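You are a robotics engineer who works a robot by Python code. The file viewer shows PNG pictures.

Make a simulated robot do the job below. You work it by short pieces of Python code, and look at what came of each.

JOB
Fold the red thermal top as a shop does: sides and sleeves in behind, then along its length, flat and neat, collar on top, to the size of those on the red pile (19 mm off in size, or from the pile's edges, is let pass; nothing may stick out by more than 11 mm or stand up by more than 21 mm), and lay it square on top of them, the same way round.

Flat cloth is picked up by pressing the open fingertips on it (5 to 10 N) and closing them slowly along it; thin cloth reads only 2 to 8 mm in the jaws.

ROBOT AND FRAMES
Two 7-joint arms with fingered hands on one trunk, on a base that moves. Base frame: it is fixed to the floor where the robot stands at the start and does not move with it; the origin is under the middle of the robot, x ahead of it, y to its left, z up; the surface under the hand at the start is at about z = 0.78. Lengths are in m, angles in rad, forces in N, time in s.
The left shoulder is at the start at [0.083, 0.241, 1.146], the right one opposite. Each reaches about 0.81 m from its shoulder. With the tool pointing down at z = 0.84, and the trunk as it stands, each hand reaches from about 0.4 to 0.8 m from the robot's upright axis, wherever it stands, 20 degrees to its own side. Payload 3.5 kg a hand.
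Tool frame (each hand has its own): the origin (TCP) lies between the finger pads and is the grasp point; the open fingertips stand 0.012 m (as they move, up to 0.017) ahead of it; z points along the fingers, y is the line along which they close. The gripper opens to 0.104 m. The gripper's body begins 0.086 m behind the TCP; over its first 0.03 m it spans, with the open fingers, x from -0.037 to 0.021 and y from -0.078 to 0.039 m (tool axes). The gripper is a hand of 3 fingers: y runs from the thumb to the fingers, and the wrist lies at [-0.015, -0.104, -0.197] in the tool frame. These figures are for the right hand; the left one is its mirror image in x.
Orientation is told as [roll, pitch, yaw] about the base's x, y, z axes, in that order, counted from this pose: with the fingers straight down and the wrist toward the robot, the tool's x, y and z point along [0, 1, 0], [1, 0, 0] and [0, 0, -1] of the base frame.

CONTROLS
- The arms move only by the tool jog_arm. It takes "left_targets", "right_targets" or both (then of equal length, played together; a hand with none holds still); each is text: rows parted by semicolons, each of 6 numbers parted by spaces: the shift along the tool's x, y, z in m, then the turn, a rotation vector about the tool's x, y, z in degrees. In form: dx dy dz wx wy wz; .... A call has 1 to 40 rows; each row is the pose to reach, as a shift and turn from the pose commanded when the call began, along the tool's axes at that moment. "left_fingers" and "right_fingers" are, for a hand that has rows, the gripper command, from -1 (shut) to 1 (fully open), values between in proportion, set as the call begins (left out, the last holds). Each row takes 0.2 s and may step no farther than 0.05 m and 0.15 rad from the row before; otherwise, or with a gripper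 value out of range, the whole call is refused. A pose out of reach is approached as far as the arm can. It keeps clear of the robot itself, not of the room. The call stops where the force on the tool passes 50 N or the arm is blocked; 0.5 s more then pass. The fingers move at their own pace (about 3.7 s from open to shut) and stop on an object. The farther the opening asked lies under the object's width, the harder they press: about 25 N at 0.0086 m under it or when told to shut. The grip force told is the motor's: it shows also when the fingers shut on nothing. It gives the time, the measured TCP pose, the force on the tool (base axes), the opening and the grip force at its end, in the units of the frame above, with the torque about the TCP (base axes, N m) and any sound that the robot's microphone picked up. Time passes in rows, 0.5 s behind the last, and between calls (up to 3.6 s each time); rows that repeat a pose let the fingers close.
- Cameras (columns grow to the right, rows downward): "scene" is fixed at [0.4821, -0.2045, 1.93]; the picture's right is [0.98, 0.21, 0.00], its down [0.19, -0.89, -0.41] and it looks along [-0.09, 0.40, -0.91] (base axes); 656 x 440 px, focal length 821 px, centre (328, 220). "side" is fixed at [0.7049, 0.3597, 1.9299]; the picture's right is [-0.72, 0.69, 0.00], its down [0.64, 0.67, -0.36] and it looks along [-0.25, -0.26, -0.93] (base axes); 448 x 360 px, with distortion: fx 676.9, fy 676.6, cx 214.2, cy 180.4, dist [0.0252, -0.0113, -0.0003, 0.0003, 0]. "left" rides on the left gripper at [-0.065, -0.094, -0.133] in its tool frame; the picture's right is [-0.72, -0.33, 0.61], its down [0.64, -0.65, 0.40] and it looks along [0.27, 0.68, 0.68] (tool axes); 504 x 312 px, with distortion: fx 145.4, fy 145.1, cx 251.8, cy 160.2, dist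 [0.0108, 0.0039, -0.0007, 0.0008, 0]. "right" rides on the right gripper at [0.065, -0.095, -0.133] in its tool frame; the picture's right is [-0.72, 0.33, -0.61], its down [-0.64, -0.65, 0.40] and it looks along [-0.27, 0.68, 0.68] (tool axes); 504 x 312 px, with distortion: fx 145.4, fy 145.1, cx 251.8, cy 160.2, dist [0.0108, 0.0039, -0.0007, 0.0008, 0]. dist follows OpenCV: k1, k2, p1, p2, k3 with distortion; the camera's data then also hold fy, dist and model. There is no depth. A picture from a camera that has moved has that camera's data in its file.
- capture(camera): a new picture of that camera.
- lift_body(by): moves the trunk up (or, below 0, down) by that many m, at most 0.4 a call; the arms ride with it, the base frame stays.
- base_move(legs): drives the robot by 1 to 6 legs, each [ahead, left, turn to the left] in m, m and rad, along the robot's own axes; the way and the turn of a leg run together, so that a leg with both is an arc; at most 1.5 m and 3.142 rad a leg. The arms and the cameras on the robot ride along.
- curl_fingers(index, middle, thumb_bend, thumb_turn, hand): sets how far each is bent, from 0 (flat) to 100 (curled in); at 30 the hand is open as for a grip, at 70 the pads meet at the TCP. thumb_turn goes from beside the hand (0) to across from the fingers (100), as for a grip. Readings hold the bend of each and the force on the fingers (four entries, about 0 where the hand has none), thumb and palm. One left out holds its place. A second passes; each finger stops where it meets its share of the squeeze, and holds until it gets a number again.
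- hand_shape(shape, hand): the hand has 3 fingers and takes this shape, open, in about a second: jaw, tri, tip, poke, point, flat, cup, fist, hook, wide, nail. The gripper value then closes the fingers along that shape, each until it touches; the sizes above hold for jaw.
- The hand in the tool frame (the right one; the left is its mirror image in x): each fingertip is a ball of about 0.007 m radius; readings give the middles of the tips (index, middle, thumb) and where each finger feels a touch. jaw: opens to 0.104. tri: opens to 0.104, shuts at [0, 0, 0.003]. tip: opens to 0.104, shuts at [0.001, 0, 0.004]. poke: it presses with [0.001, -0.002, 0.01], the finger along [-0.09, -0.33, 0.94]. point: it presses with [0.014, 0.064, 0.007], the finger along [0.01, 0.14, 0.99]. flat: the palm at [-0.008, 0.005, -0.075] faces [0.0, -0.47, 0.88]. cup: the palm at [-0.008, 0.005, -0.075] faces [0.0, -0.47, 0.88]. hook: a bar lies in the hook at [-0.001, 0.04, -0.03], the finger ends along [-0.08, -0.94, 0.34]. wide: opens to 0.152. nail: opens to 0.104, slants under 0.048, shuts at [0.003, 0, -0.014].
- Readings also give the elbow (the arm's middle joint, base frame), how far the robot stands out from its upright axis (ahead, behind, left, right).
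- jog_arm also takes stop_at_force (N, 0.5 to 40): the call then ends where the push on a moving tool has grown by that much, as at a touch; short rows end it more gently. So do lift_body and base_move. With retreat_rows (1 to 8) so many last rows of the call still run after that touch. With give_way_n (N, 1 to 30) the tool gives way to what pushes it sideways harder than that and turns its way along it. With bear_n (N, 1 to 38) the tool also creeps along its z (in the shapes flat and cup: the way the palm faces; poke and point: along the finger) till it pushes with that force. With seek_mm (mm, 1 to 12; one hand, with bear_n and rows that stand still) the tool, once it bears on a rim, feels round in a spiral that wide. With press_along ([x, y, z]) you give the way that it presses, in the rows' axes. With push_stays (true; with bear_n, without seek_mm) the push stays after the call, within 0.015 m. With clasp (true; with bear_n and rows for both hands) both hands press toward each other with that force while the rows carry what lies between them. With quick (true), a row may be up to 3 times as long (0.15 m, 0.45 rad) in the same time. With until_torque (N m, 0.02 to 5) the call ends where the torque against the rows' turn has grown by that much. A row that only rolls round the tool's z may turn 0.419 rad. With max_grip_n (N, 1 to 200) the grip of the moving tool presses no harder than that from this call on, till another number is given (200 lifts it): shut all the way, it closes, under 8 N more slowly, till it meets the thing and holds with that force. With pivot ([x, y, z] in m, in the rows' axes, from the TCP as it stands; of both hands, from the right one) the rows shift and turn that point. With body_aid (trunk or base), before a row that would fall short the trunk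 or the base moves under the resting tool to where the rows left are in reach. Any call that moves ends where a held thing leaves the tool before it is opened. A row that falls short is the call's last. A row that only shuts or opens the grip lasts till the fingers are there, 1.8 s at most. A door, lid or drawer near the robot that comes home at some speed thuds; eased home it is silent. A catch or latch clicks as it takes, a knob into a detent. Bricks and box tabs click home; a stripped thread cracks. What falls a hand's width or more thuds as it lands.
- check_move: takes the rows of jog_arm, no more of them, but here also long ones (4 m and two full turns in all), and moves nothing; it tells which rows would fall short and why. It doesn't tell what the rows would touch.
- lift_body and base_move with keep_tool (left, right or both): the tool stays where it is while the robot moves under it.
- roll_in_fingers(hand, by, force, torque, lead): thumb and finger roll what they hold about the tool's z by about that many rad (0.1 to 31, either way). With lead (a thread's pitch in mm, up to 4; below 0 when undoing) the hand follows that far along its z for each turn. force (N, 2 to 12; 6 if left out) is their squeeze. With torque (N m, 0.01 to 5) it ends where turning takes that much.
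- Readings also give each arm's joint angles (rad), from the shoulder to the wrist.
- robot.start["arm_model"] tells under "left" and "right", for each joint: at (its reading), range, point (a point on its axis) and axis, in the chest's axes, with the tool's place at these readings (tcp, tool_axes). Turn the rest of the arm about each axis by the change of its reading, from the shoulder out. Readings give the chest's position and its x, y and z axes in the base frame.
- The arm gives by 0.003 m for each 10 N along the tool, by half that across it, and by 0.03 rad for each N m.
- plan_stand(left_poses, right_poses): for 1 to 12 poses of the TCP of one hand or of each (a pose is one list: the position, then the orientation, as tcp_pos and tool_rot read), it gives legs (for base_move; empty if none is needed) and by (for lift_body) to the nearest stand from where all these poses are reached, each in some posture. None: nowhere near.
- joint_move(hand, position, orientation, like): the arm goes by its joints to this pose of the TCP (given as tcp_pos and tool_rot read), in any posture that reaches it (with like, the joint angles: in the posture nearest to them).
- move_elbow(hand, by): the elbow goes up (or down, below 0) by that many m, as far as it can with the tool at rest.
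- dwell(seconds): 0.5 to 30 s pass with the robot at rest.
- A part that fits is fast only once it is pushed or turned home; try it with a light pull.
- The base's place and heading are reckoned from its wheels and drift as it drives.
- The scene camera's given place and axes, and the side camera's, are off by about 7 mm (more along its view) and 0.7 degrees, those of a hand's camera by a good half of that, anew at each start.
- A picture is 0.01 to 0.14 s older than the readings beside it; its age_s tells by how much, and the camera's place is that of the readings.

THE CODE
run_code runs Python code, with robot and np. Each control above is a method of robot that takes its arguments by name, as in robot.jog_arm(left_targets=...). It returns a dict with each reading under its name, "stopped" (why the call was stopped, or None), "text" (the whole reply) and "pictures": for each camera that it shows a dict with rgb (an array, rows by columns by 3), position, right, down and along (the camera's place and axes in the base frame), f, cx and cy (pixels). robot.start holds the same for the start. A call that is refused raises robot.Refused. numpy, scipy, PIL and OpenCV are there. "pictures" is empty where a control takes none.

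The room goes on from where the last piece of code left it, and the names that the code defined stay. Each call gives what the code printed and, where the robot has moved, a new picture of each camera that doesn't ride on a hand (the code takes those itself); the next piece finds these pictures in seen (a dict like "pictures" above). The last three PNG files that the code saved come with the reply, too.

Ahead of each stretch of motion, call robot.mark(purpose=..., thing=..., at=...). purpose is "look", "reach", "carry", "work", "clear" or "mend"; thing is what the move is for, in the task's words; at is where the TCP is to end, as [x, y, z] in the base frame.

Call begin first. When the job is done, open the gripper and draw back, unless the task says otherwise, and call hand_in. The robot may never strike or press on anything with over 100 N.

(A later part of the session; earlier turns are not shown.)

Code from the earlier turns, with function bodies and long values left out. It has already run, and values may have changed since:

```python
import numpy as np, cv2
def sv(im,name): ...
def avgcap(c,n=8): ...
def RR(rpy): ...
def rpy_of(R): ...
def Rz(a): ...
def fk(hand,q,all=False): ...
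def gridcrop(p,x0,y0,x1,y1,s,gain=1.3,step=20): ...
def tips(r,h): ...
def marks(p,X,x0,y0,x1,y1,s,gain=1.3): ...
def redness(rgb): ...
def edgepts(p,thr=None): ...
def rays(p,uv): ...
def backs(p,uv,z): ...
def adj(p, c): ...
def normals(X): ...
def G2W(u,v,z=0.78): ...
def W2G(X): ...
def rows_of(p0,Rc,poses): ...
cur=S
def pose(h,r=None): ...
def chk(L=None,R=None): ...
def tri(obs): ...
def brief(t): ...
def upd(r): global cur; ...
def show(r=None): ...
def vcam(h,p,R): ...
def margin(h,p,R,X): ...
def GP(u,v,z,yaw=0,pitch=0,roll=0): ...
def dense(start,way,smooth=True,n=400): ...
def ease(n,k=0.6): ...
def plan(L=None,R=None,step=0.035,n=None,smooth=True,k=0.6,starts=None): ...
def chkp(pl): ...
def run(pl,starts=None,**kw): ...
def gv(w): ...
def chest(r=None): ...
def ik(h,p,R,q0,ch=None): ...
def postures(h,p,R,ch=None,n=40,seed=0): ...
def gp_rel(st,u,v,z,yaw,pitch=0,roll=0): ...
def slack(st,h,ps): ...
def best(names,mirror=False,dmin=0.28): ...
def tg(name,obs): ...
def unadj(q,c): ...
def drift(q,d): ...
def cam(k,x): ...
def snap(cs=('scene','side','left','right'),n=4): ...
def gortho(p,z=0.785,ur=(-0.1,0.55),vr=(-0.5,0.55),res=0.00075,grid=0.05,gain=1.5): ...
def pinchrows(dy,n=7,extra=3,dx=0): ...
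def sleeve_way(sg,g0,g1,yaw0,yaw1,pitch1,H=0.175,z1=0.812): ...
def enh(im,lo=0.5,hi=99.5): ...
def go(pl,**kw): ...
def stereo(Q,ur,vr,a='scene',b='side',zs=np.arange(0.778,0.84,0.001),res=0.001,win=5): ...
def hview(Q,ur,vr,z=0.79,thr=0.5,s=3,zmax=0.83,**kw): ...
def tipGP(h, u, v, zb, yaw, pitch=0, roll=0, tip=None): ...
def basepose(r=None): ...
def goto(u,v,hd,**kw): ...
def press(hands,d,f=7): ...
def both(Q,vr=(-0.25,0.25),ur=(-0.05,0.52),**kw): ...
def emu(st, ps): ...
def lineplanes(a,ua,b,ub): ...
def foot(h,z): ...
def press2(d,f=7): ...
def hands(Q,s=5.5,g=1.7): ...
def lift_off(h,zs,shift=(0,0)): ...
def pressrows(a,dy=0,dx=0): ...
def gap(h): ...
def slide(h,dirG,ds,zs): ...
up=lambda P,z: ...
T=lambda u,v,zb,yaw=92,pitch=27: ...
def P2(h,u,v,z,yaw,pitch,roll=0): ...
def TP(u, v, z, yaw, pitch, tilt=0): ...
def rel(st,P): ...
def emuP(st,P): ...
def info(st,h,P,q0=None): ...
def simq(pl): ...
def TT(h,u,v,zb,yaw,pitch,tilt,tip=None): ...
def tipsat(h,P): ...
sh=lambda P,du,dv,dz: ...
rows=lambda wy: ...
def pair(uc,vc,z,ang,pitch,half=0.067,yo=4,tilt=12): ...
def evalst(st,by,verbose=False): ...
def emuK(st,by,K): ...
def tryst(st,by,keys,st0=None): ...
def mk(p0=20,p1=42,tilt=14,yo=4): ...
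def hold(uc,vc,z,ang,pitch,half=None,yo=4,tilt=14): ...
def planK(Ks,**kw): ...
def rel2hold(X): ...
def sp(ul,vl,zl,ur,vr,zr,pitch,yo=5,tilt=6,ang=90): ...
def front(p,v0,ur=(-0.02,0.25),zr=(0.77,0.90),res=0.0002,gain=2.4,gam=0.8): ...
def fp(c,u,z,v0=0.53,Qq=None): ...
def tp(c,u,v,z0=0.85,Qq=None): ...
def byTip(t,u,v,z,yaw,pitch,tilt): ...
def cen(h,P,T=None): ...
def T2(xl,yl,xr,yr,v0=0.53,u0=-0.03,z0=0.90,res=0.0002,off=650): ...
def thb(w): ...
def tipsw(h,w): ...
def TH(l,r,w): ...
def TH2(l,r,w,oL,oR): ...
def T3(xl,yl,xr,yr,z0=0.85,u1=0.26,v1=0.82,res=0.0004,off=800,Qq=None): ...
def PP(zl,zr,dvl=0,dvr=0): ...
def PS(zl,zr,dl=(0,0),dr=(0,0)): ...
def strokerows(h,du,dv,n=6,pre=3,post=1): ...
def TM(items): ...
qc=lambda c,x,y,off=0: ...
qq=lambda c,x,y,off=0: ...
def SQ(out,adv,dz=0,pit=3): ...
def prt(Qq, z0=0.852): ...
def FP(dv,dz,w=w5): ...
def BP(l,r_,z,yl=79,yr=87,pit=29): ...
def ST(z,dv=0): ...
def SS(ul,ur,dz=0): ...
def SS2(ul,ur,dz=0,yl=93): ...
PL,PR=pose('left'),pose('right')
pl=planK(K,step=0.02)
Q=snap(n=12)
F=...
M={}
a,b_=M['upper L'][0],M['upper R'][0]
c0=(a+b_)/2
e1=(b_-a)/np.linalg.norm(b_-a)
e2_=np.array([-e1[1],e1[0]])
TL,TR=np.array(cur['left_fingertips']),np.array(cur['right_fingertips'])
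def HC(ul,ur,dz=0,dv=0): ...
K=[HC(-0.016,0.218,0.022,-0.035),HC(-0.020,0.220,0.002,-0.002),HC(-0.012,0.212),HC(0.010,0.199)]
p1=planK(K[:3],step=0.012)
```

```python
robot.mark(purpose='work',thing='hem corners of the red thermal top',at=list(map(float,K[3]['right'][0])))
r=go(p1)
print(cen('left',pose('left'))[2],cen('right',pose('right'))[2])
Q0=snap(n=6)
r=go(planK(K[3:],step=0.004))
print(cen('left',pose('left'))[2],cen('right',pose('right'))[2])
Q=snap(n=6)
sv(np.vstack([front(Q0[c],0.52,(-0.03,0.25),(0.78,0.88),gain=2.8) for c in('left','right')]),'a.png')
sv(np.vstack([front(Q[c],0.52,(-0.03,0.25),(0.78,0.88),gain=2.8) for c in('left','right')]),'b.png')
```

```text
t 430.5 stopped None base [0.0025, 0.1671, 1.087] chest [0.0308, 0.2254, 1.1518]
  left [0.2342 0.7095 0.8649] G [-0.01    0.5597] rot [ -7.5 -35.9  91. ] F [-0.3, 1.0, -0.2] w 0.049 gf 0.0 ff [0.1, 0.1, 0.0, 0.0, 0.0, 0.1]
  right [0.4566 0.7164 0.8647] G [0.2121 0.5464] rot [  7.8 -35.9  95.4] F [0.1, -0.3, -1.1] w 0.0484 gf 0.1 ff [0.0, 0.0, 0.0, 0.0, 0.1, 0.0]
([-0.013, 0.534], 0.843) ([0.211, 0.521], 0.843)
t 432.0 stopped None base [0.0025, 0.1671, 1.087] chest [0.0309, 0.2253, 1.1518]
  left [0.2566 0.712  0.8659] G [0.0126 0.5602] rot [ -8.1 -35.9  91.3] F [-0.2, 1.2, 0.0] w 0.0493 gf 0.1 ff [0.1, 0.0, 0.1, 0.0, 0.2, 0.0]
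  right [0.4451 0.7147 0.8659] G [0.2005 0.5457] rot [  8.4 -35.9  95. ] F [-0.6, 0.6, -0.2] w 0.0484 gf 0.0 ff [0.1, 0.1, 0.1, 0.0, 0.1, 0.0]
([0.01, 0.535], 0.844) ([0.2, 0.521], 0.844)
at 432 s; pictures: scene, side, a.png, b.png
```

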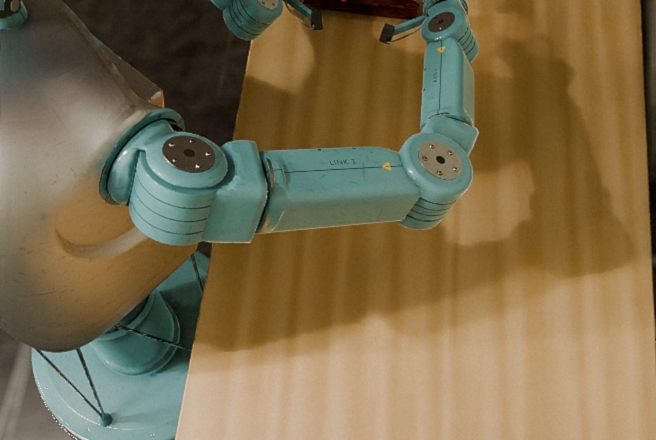

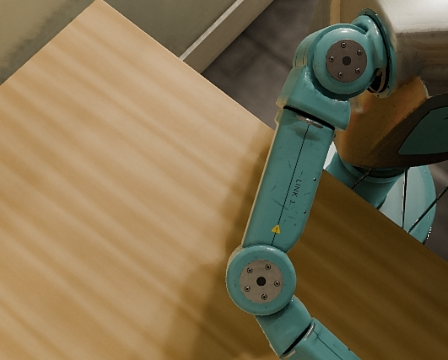

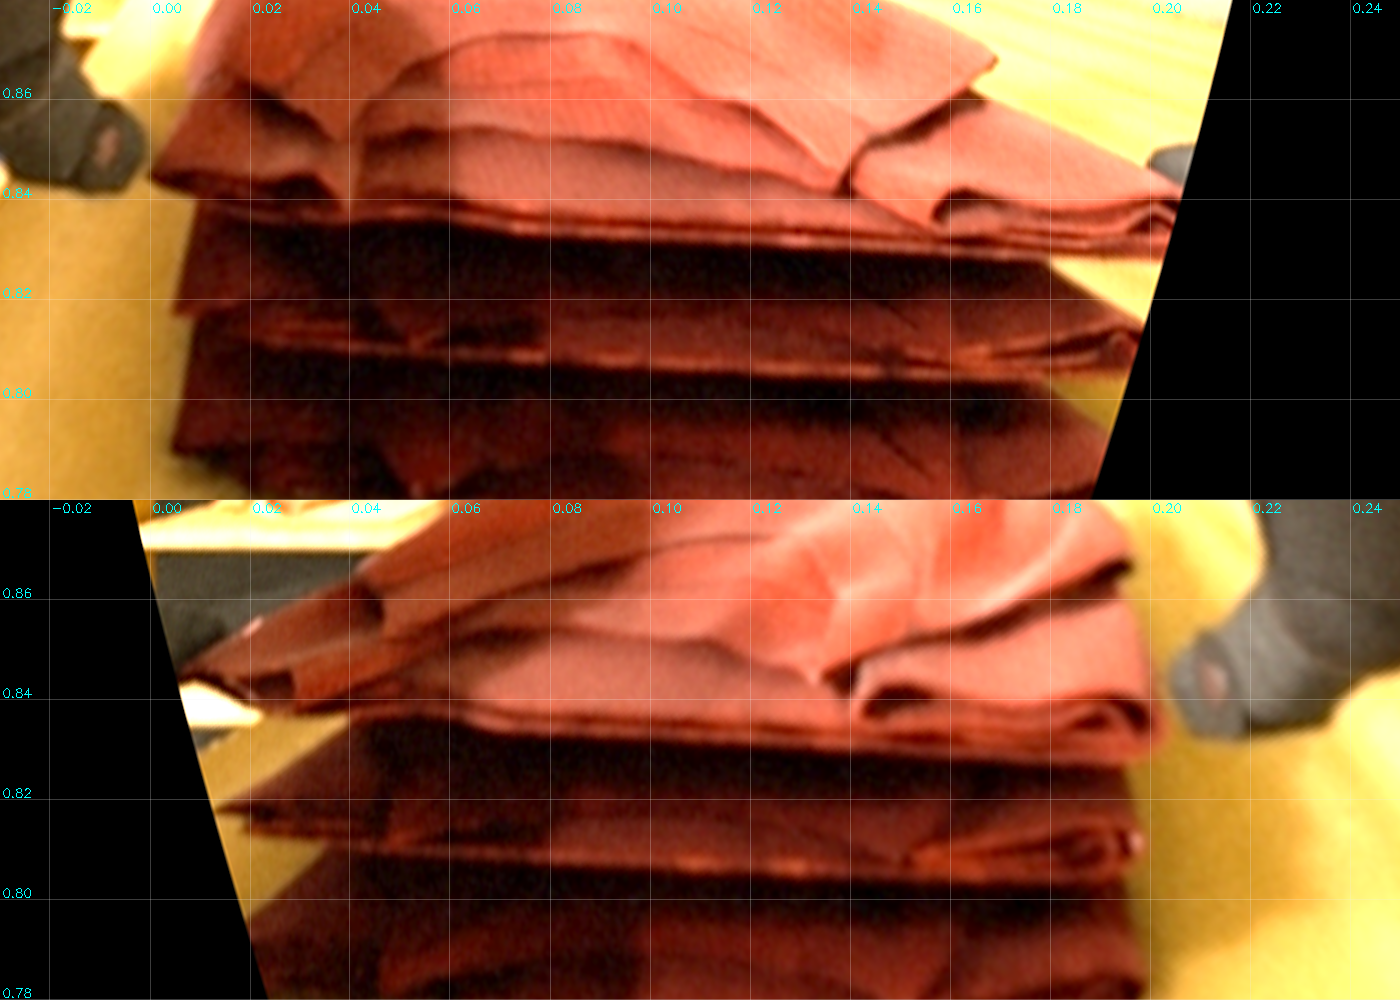

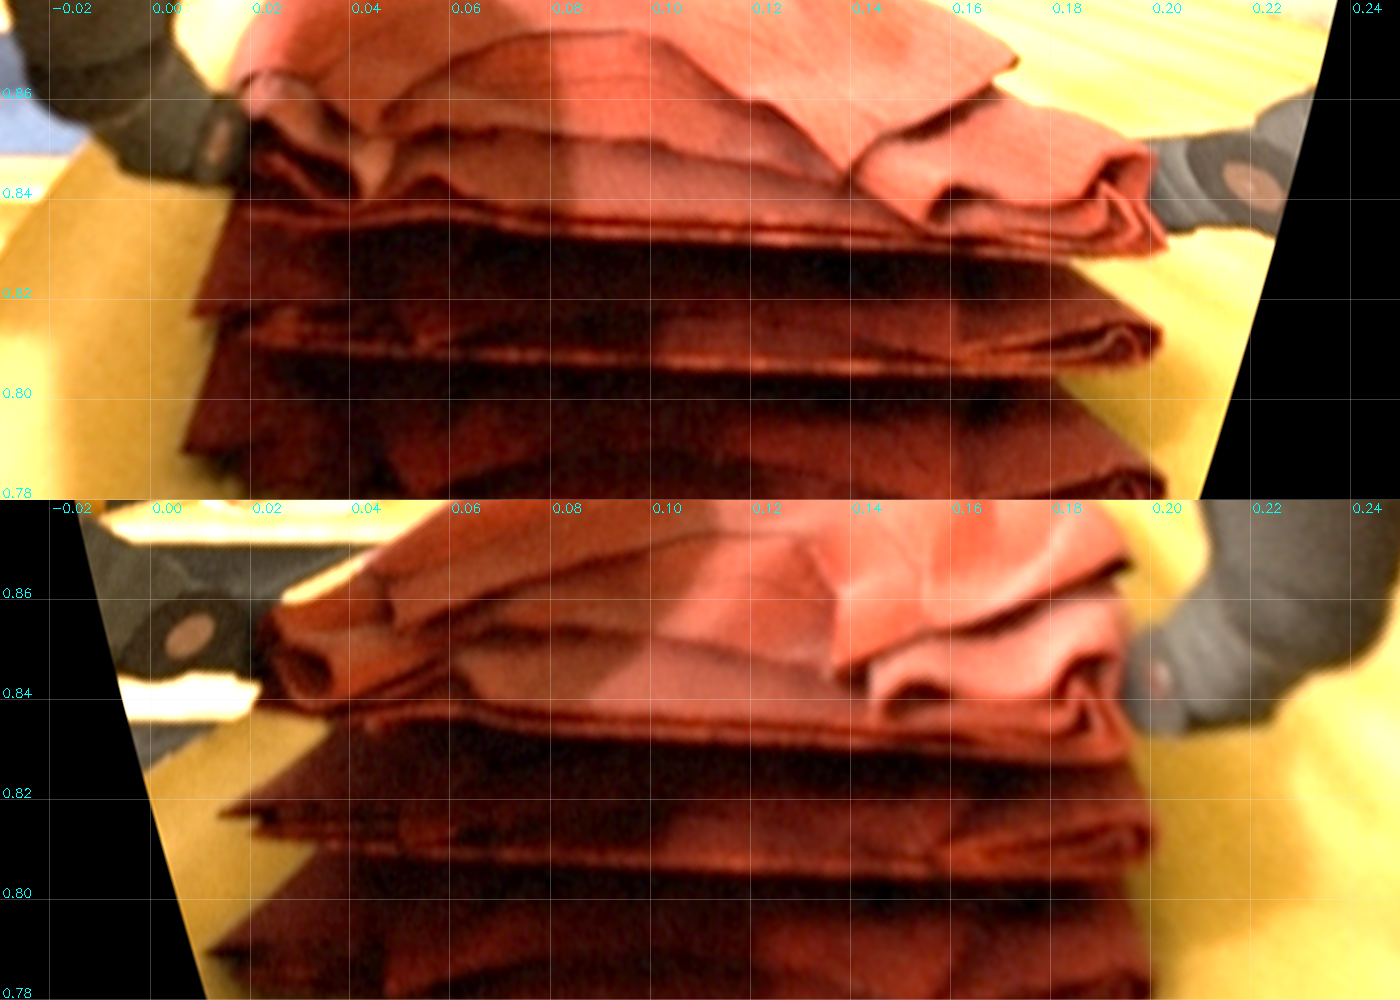

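```python
def T2q(Qq,xl,yl,xr,yr,v0=0.52,u0=-0.03,z0=0.88,res=0.0002,off=500):
    X,e=tri([fp('left',u0+xl*res,z0-yl*res,v0,Qq),fp('right',u0+xr*res,z0-(yr-off)*res,v0,Qq)])
    g=W2G(X); return g.round(4),X[2],np.abs(e).max(),'across %.1f along %.1f'%(1000*(g-c0)@e1,1000*(g-c0)@e2_)
for k,v in {'Lflap':(345,210,297,705),'Rflap':(935,225,858,715),'R tip':(838,190,820,683),'L tip':(342,138,385,625),'upper L':(173,315,213,808),'upper L tip':(413,345,395,840),'our L':(150,178,178,678)}.items(): print('before',k,T2q(Q0,*v))
for k,v in {'Lflap':(365,200,328,700),'Rflap':(925,222,878,716),'R tip':(848,180,835,678),'L tip':(378,135,398,630),'upper L':(192,317,220,815),'upper R':(1162,338,1152,838)}.items(): print('held',k,T2q(Q,*v))
robot.mark(purpose='clear',thing='red thermal top',at=list(map(float,K[1]['right'][0])))
r=go(planK([HC(0.002,0.207,0.001),HC(-0.016,0.218,0.004,-0.002)],step=0.007))
Q=snap(n=8)
sv(np.vstack([front(Q[c],0.52,(-0.03,0.25),(0.78,0.88),gain=2.8) for c in('left','right')]),'b.png')
```

```text
before Lflap (array([0.0382, 0.5116]), np.float64(0.8441), np.float64(0.5), 'across -62.3 along -14.8')
before Rflap (array([0.1439, 0.5078]), np.float64(0.8444), np.float64(0.8), 'across 43.5 along -12.9')
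before R tip (array([0.1347, 0.517 ]), np.float64(0.8446), np.float64(0.6), 'across 33.8 along -4.2')
before L tip (array([0.0391, 0.5277]), np.float64(0.8494), np.float64(1.6), 'across -62.2 along 1.3')
before upper L (array([0.0034, 0.5272]), np.float64(0.8117), np.float64(1.2), 'across -97.9 along -1.2')
before upper L tip (array([0.0519, 0.5166]), np.float64(0.8144), np.float64(0.5), 'across -48.9 along -9.1')
before our L (array([-0.0011,  0.5254]), np.float64(0.8411), np.float64(0.1), 'across -102.2 along -3.2')
held Lflap (array([0.0434, 0.5118]), np.float64(0.8455), np.float64(0.2), 'across -57.1 along -14.4')
held Rflap (array([0.1465, 0.5101]), np.float64(0.8431), np.float64(0.4), 'across 45.9 along -10.5')
held R tip (array([0.1375, 0.5171]), np.float64(0.846), np.float64(0.1), 'across 36.5 along -3.9')
held L tip (array([0.0456, 0.5247]), np.float64(0.8509), np.float64(0.5), 'across -55.6 along -1.3')
held upper L (array([0.0063, 0.5269]), np.float64(0.8109), np.float64(0.4), 'across -95.0 along -1.3')
held upper R (array([0.1997, 0.5178]), np.float64(0.8144), np.float64(0.0), 'across 98.6 along 0.1')
t 433.7 stopped None base [0.0024, 0.1671, 1.087] chest [0.0309, 0.2254, 1.1518]
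  left [0.2306 0.7083 0.8695] G [-0.0137  0.5589] rot [ -8.1 -36.   91.3] F [0.1, 1.4, -0.4] w 0.0499 gf 0.0 ff [0.0, 0.0, 0.0, 0.0, 0.1, 0.0]
  right [0.4626 0.7148 0.8691] G [0.218  0.5442] rot [  7.7 -35.9  95.5] F [-0.7, -0.3, -0.9] w 0.0484 gf 0.0 ff [0.0, 0.0, 0.1, 0.1, 0.0, 0.0]
at 434 s; pictures: scene, side, b.png
```

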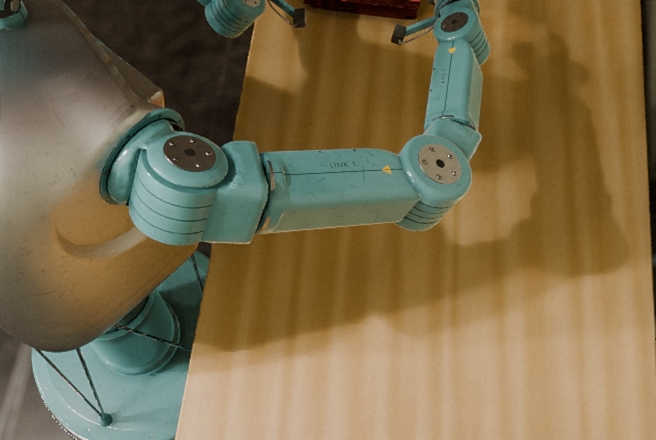

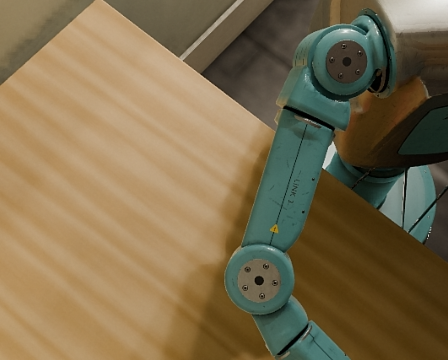

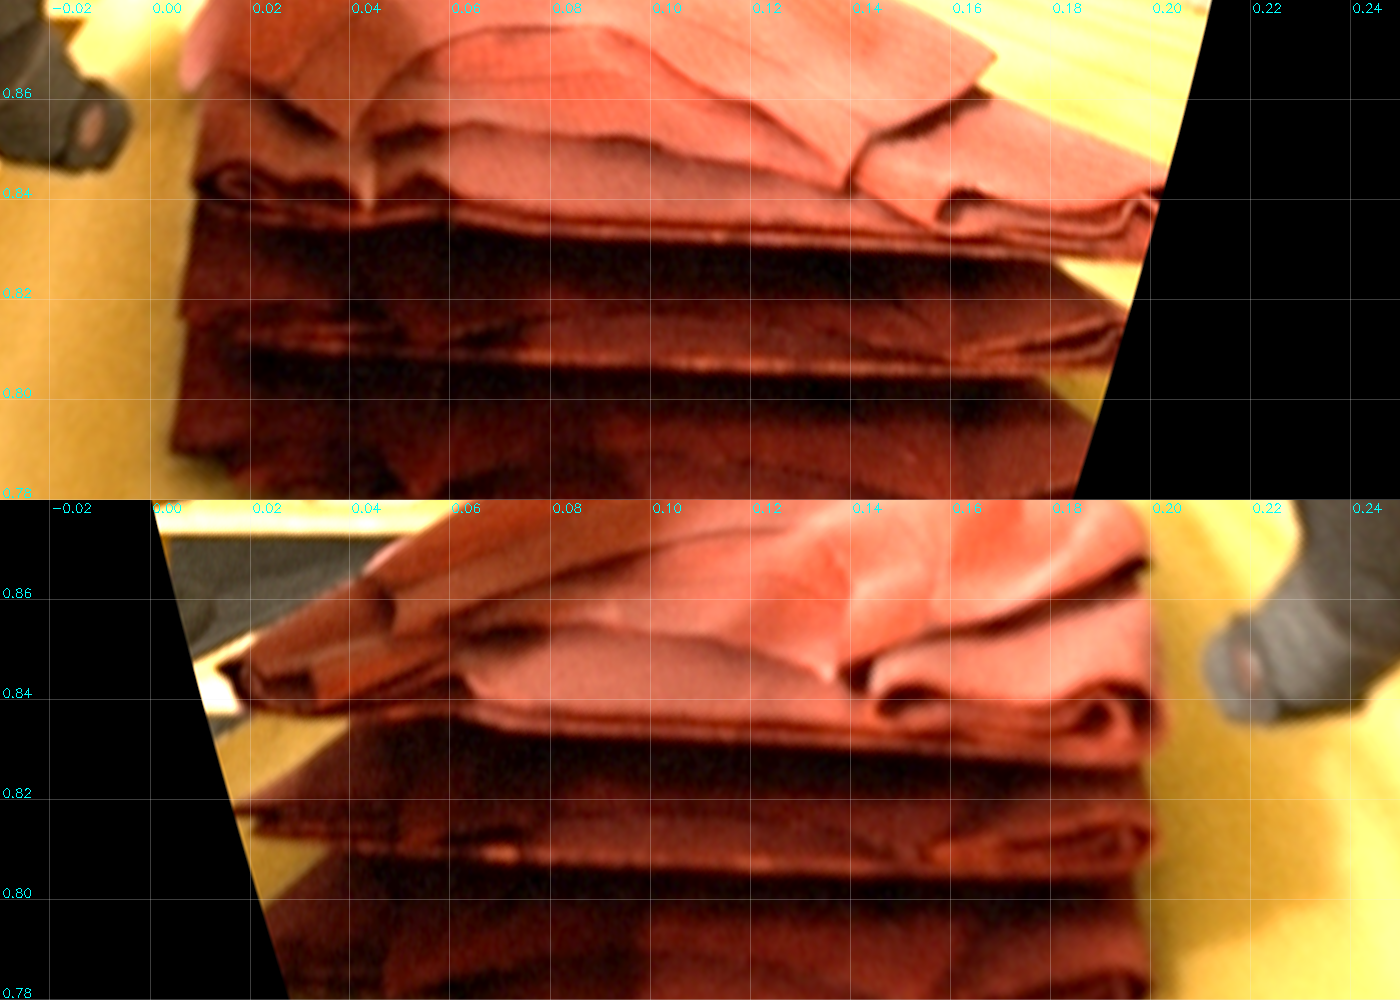

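```python
for k,v in {'Lflap':(368,210,318,700),'Rflap':(937,222,878,715),'R tip':(843,190,835,680),'L tip':(355,143,398,630),'upper L':(178,316,233,810),'our L':(192,187,218,668),'R sh':(998,57,1150,563),'hem kink':(455,218,452,714),'hem dot':(718,238,725,736)}.items(): print(k,T2q(Q,*v))
sv(np.hstack([gortho(Q[c],0.844,(-0.03,0.23),(0.48,0.62),0.00025,0.01,2.4) for c in('left','right')]),'a.png')
```

```text
Lflap (array([0.0421, 0.5116]), np.float64(0.8448), np.float64(1.0), 'across -58.4 along -14.6')
Rflap (array([0.1474, 0.511 ]), np.float64(0.8428), np.float64(0.5), 'across 46.8 along -9.5')
R tip (array([0.1371, 0.5189]), np.float64(0.8438), np.float64(0.9), 'across 36.1 along -2.2')
L tip (array([0.042 , 0.5274]), np.float64(0.8484), np.float64(1.6), 'across -59.3 along 1.1')
upper L (array([0.0044, 0.5298]), np.float64(0.809), np.float64(1.2), 'across -97.1 along 1.5')
our L (array([0.0082, 0.5234]), np.float64(0.8423), np.float64(3.0), 'across -92.9 along -4.7')
R sh (array([0.2061, 0.5511]), np.float64(0.8534), np.float64(0.2), 'across 103.3 along 33.7')
hem kink (array([0.0608, 0.5194]), np.float64(0.8372), np.float64(0.4), 'across -40.2 along -5.8')
hem dot (array([0.1144, 0.5213]), np.float64(0.8317), np.float64(0.2), 'across 13.3 along -1.1')
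at 434 s; pictures: a.png
```

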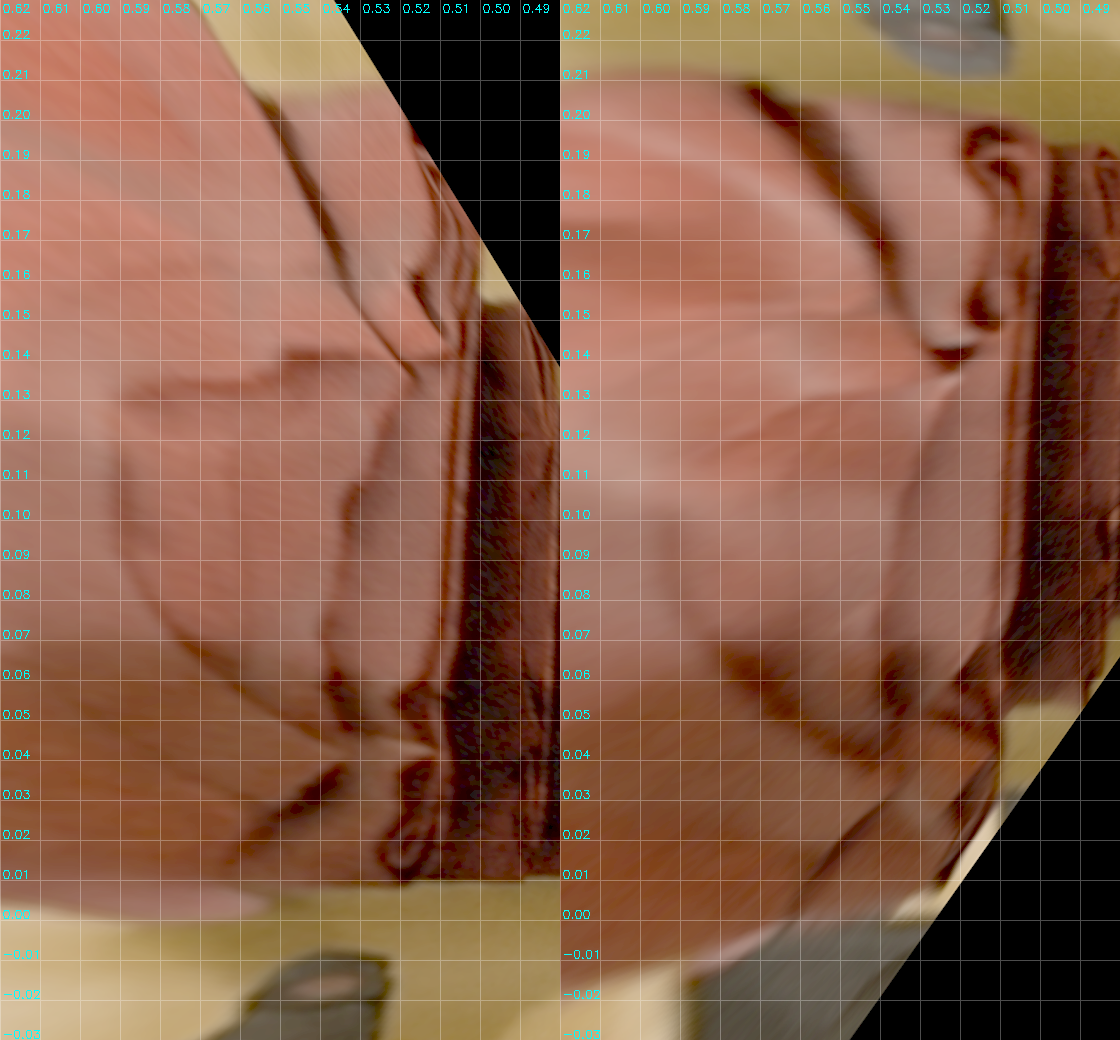

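```python
TL=np.array(cur['left_fingertips'])
def LT(u,v,z): return byTip(TL[2],u,v,z,86,-36,-8)
PR=pose('right')
Rv=TP(0.19,0.49,0.885,96,-36,8)
L=[LT(-0.014,0.508,0.852),LT(0.012,0.496,0.851),LT(0.034,0.499,0.8478)]
pl=plan(L=L,R=[sh(PR,0.002,-0.03,0.012),Rv],step=0.012)
print(chkp(pl))
for i in range(len(pl['left'])): print(cen('left',pl['left'][i])[2],cen('right',pl['right'][i])[2])
robot.mark(purpose='work',thing='left hem flap of the red thermal top',at=list(map(float,LT(0.036,0.518,0.8475)[0])))
r=go(pl)
r=go(plan(L=[LT(0.036,0.518,0.8475)],step=0.004))
print(cen('left',pose('left')))
Q=snap(n=6)
sv(np.vstack([front(Q[c],0.52,(-0.03,0.25),(0.78,0.88),gain=2.8) for c in('left','right')]),'b.png')
```

```text
every row is in reach
([-0.016, 0.525], 0.849) ([0.219, 0.513], 0.85)
([-0.016, 0.514], 0.851) ([0.22, 0.503], 0.854)
([-0.012, 0.505], 0.852) ([0.22, 0.492], 0.858)
([0.003, 0.498], 0.851) ([0.217, 0.482], 0.861)
([0.017, 0.496], 0.851) ([0.209, 0.473], 0.862)
([0.027, 0.497], 0.849) ([0.199, 0.468], 0.863)
([0.034, 0.499], 0.848) ([0.192, 0.465], 0.863)
t 435.5 stopped None base [0.0025, 0.1672, 1.087] chest [0.0311, 0.2258, 1.1502]
  left [0.2839 0.6776 0.8699] G [0.0366 0.5234] rot [ -8.1 -35.9  91.4] F [-0.2, 1.2, -0.3] w 0.0499 gf 0.0 ff [0.0, 0.0, 0.0, 0.0, 0.0, 0.0]
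  right [0.4403 0.6578 0.8854] G [0.1906 0.4895] rot [  7.9 -36.  101.3] F [0.1, 0.0, -1.7] w 0.0484 gf 0.1 ff [0.0, 0.1, 0.1, 0.0, 0.1, 0.0]
t 436.8 stopped None base [0.0024, 0.1671, 1.087] chest [0.031, 0.2256, 1.1506]
  left [0.2837 0.6984 0.8694] G [0.0383 0.5442] rot [ -8.1 -35.9  91.3] F [0.3, 1.2, -0.2] w 0.0499 gf 0.0 ff [0.0, 0.0, 0.0, 0.0, 0.1, 0.0]
  right [0.4402 0.6581 0.885 ] G [0.1905 0.4898] rot [  7.9 -36.  101.3] F [0.3, 0.6, -1.6] w 0.0484 gf 0.2 ff [0.0, 0.1, 0.0, 0.0, 0.0, 0.0]
[([0.047, 0.571], 0.886), ([0.03, 0.574], 0.884), ([0.036, 0.519], 0.847)]
at 437 s; pictures: scene, side, b.png
```

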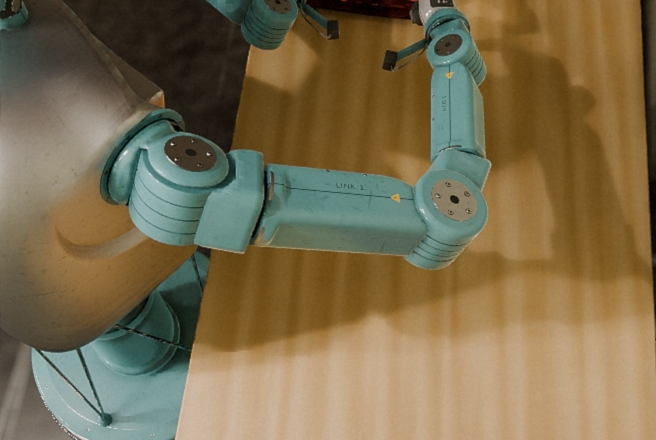

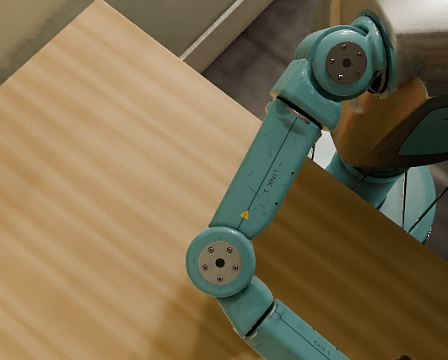

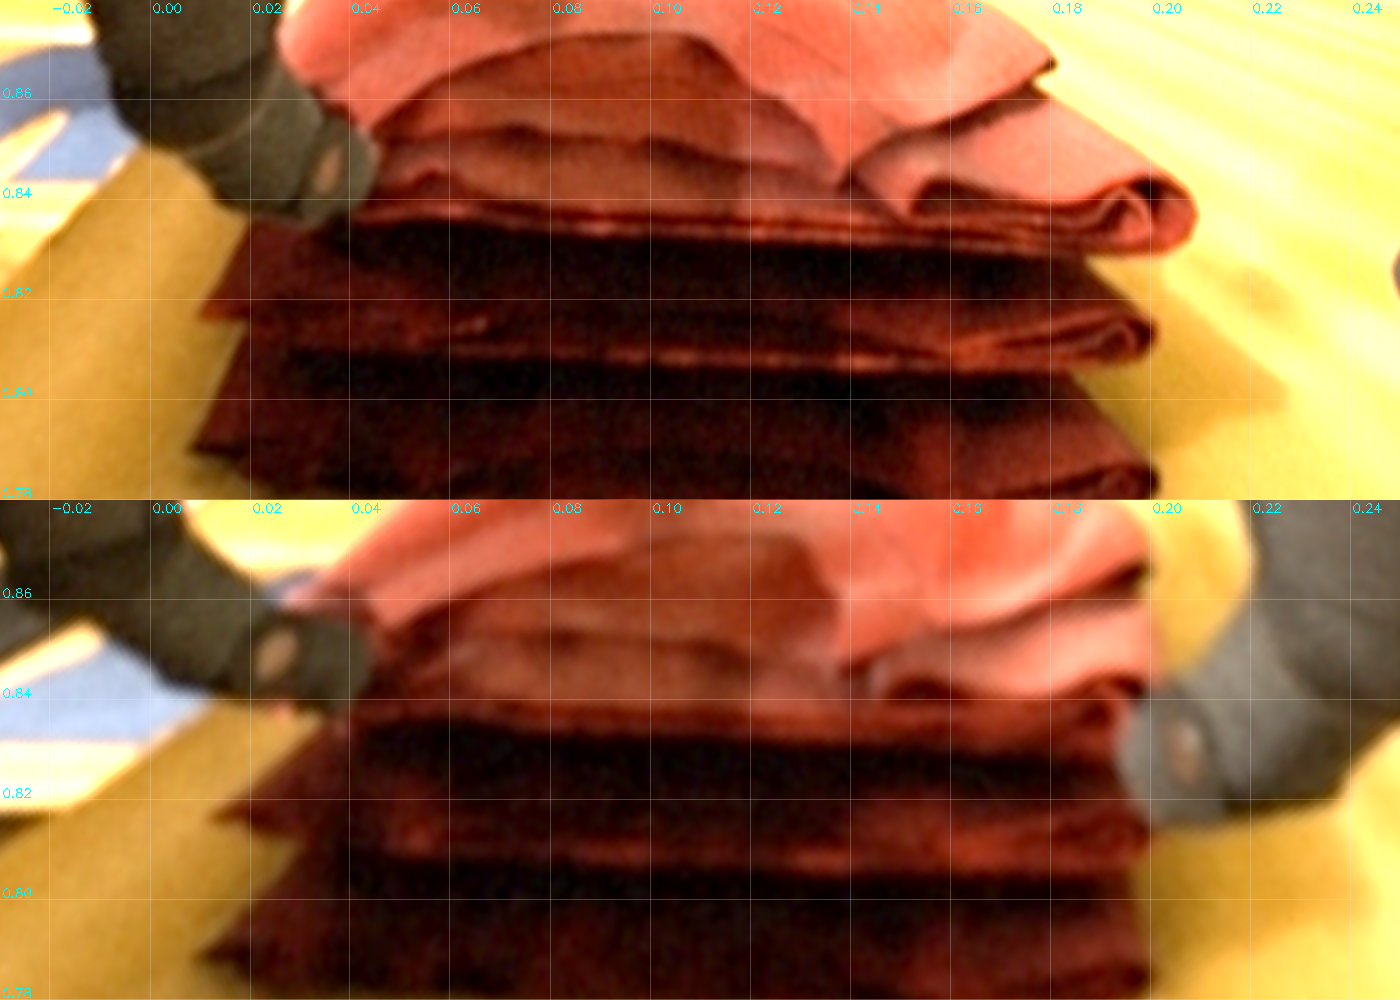

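```python
robot.mark(purpose='clear',thing='red thermal top',at=list(map(float,LT(-0.012,0.49,0.868)[0])))
r=go(plan(L=[LT(0.035,0.517,0.862),LT(0.02,0.505,0.869),LT(-0.012,0.49,0.866)],step=0.012))
Q=snap(n=10)
sv(np.vstack([front(Q[c],0.52,(-0.03,0.25),(0.78,0.88),gain=2.8) for c in('left','right')]),'b.png')
sv(np.hstack([gortho(Q[c],0.844,(-0.03,0.23),(0.48,0.62),0.00025,0.01,2.4) for c in('left','right')]),'a.png')
```

```text
t 438.4 stopped None base [0.0024, 0.1671, 1.087] chest [0.0309, 0.2255, 1.151]
  left [0.2388 0.6653 0.8883] G [-0.0094  0.5153] rot [ -8.1 -36.5  90.8] F [0.3, 1.5, -0.3] w 0.0499 gf 0.1 ff [0.0, 0.0, 0.0, 0.2, 0.0, 0.1]
  right [0.4402 0.6579 0.8851] G [0.1905 0.4896] rot [  7.9 -36.  101.3] F [-0.3, -0.1, -1.3] w 0.0484 gf 0.0 ff [0.0, 0.1, 0.0, 0.0, 0.0, 0.0]
at 438 s; pictures: scene, side, b.png, a.png
```

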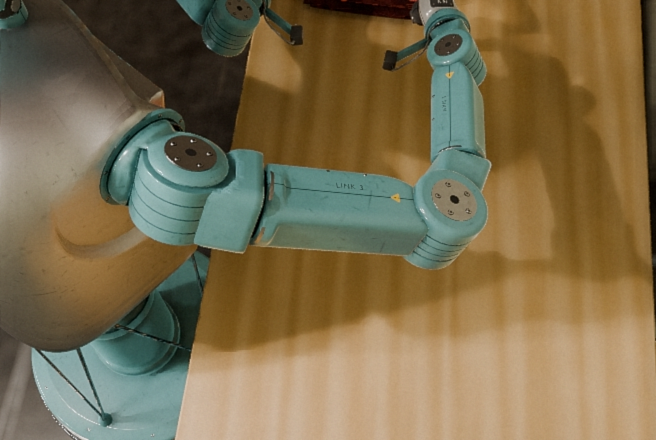

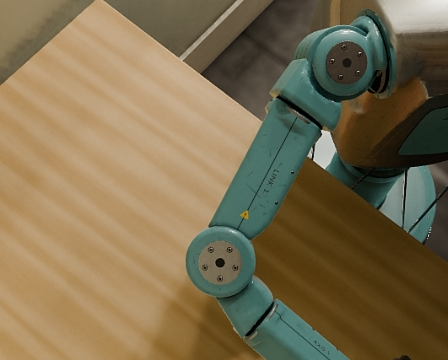

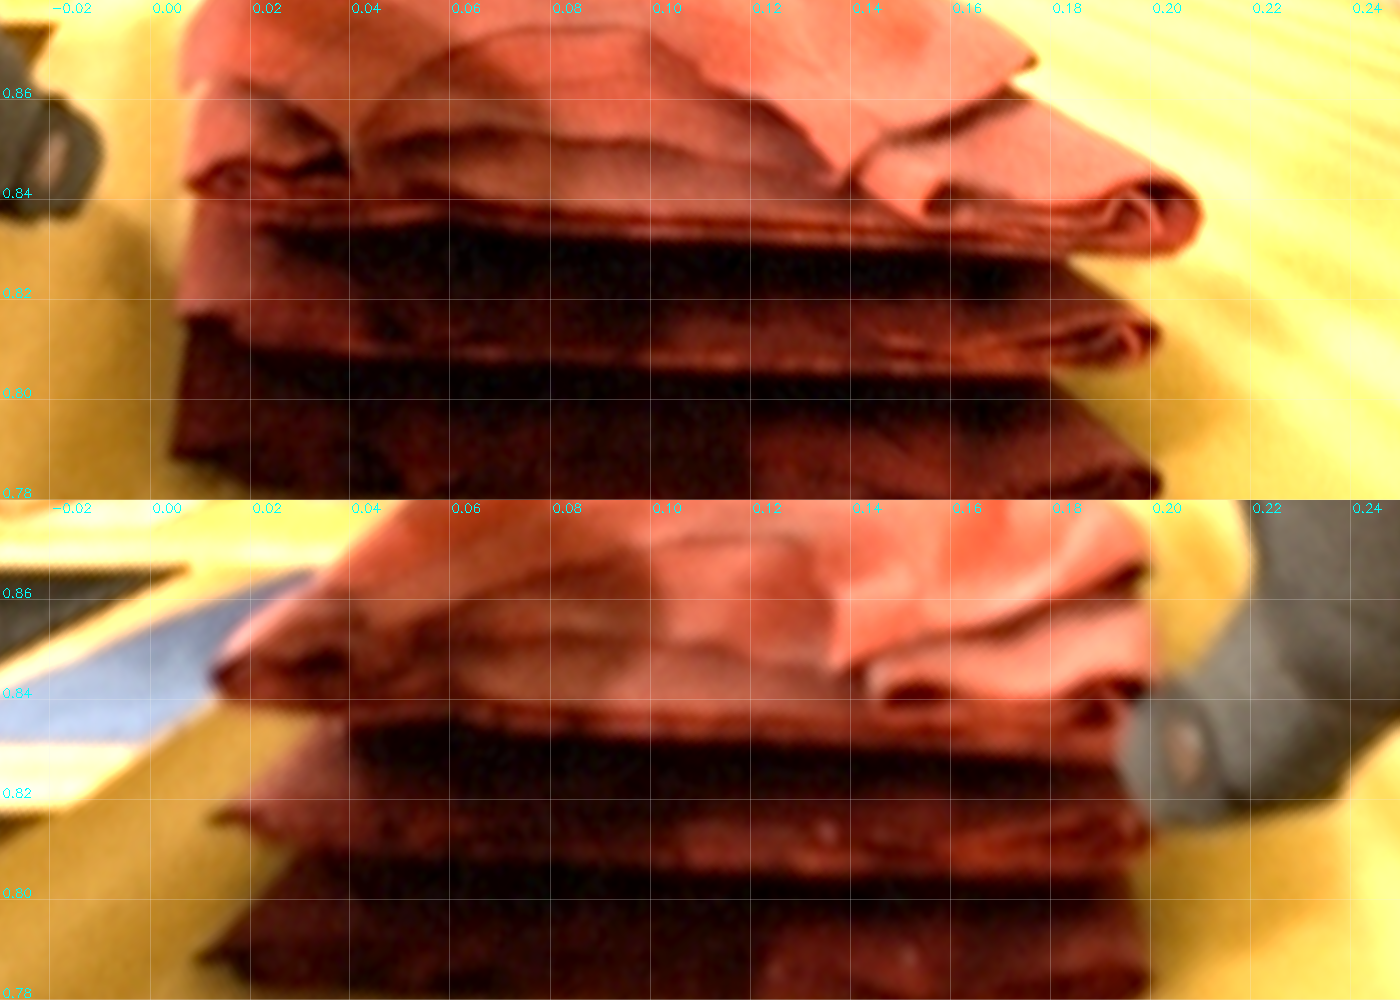

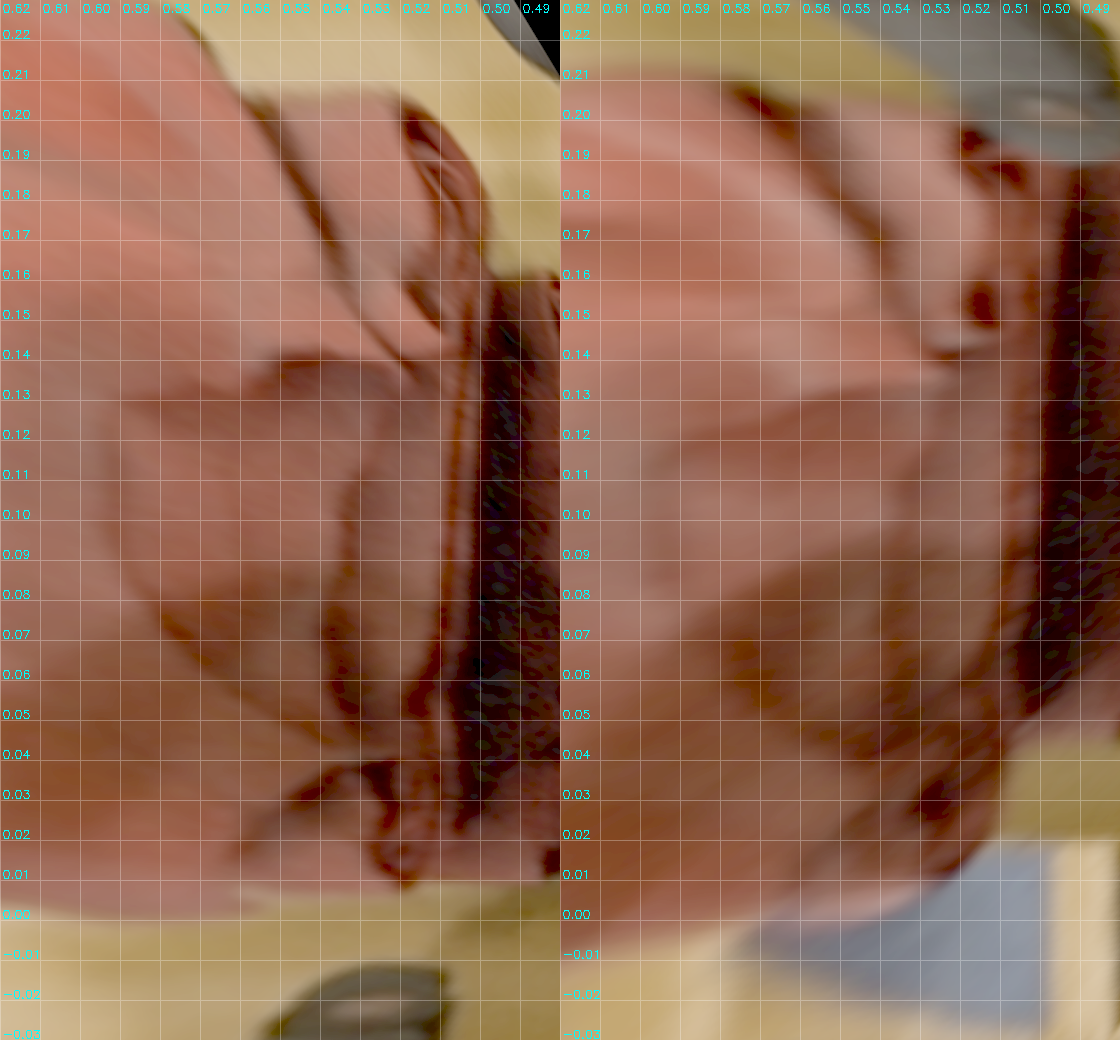

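```python
Kend=sp(-0.01,0.40,1.0,0.21,0.38,1.0,-5,yo=6,tilt=8,ang=82)
pl=planK([Kend],step=0.025); print(chkp(pl))
robot.mark(purpose='clear',thing='red thermal top',at=list(map(float,Kend['right'][0])))
r=go(pl,left_fingers=1,right_fingers=1)
r=upd(robot.dwell(seconds=2))
Q=snap(n=12)
for c in('left','right'): print(c,W2G(Q[c]['position']).round(3),Q[c]['position'][2].round(3))
sv(np.hstack([gortho(Q[c],0.852,(-0.04,0.26),(0.46,0.80),0.00045,0.02,2.0) for c in('left','right')]),'a.png')
sv(np.hstack([cv2.resize(np.clip(Q[c]['rgb']*1.5,0,255).astype(np.uint8),None,fx=1.6,fy=1.6,interpolation=cv2.INTER_CUBIC) for c in('left','right')]),'b.png')
```

```text
every row is in reach
t 442.1 stopped None base [0.0024, 0.1671, 1.087] chest [0.0312, 0.2259, 1.1506]
  left [0.2495 0.5507 1.    ] G [-0.0092  0.4002] rot [-7.7 -4.7 81.5] F [0.1, 0.4, -0.1] w 0.0986 gf 0.0 ff [0.0, 0.0, 0.0, 0.0, 0.0, 0.0]
  right [0.4695 0.5504 0.9994] G [0.2099 0.3799] rot [ 8.4 -5.1 92.9] F [-0.3, 1.2, -1.4] w 0.0977 gf 0.1 ff [0.0, 0.0, 0.0, 0.0, 0.0, 0.0]
left [0.012 0.284] 1.135
right [0.162 0.277] 1.131
at 449 s; pictures: scene, side, a.png, b.png
```

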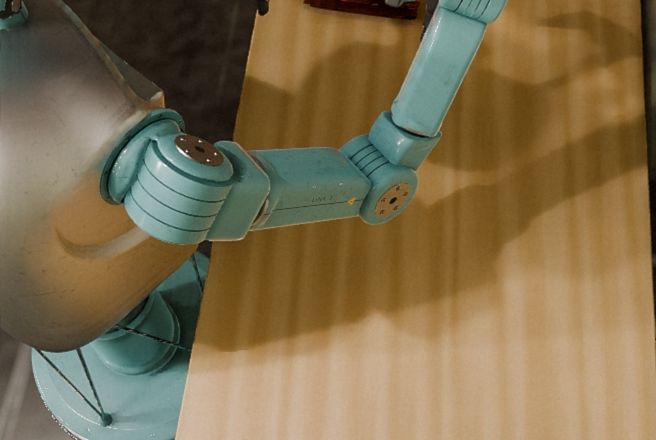

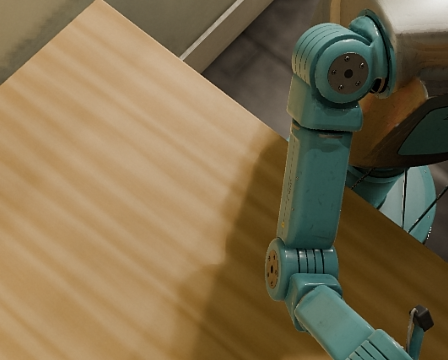

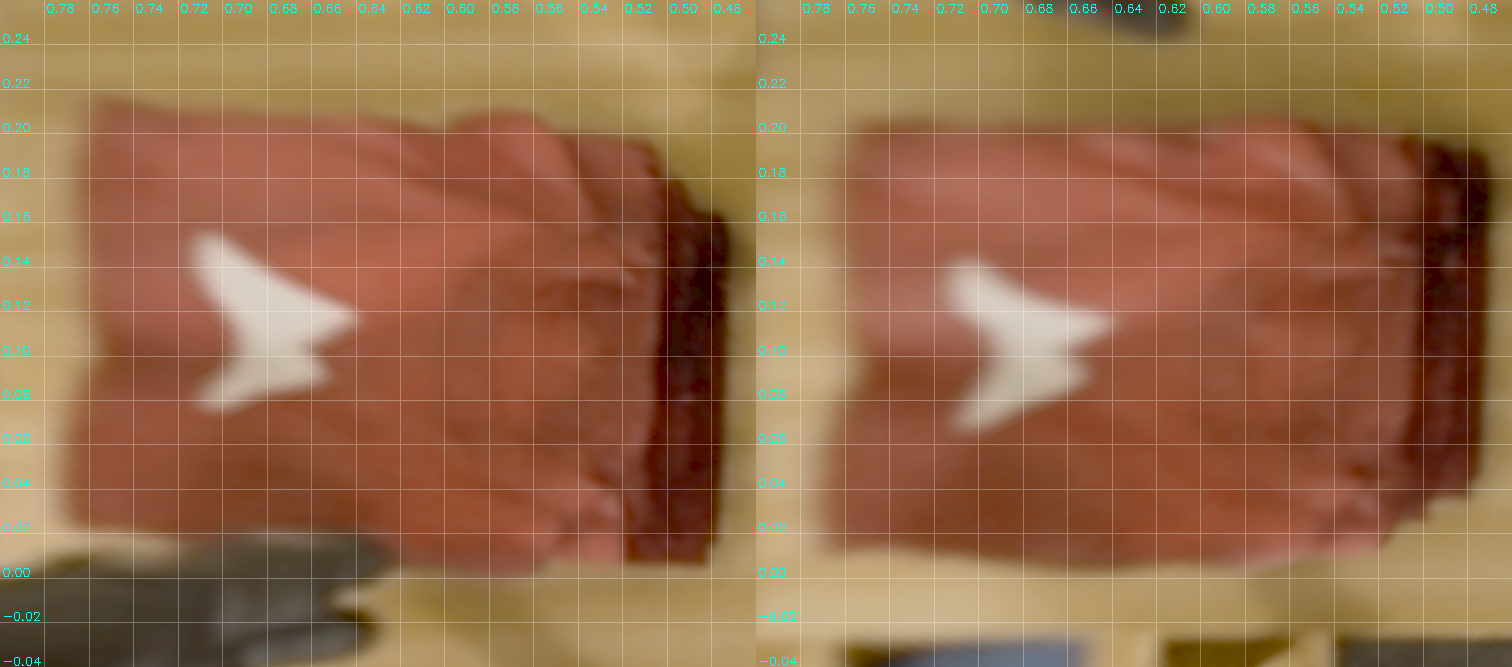

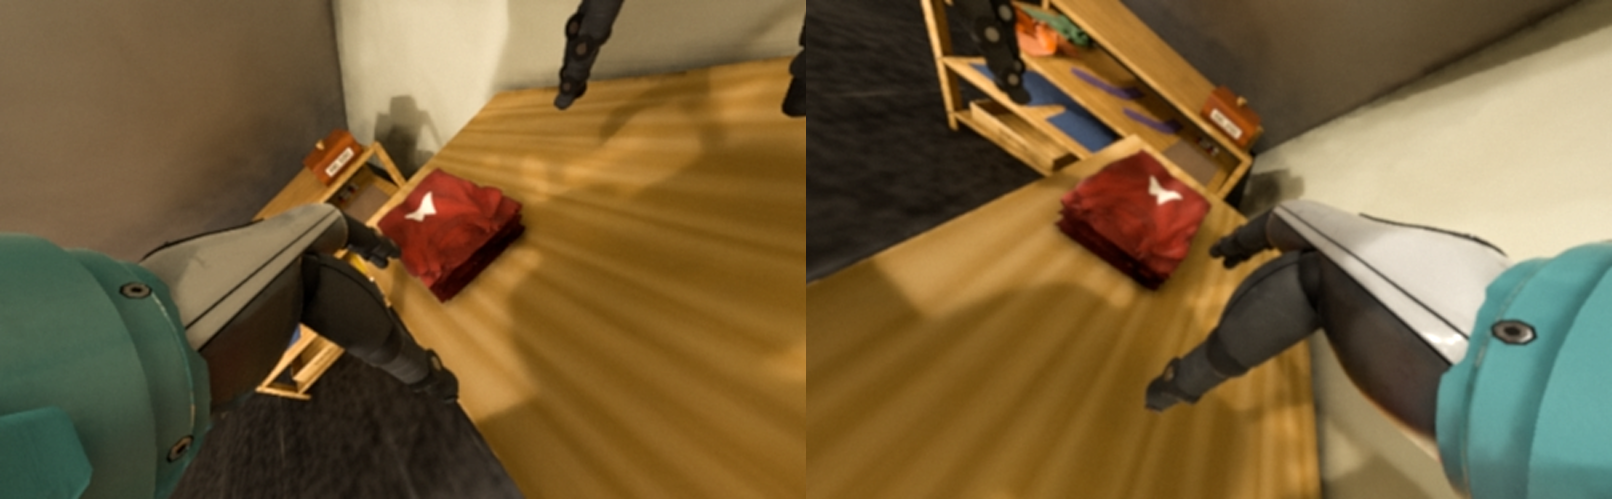

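Request:
hand_in()

```text
Handed in.
```

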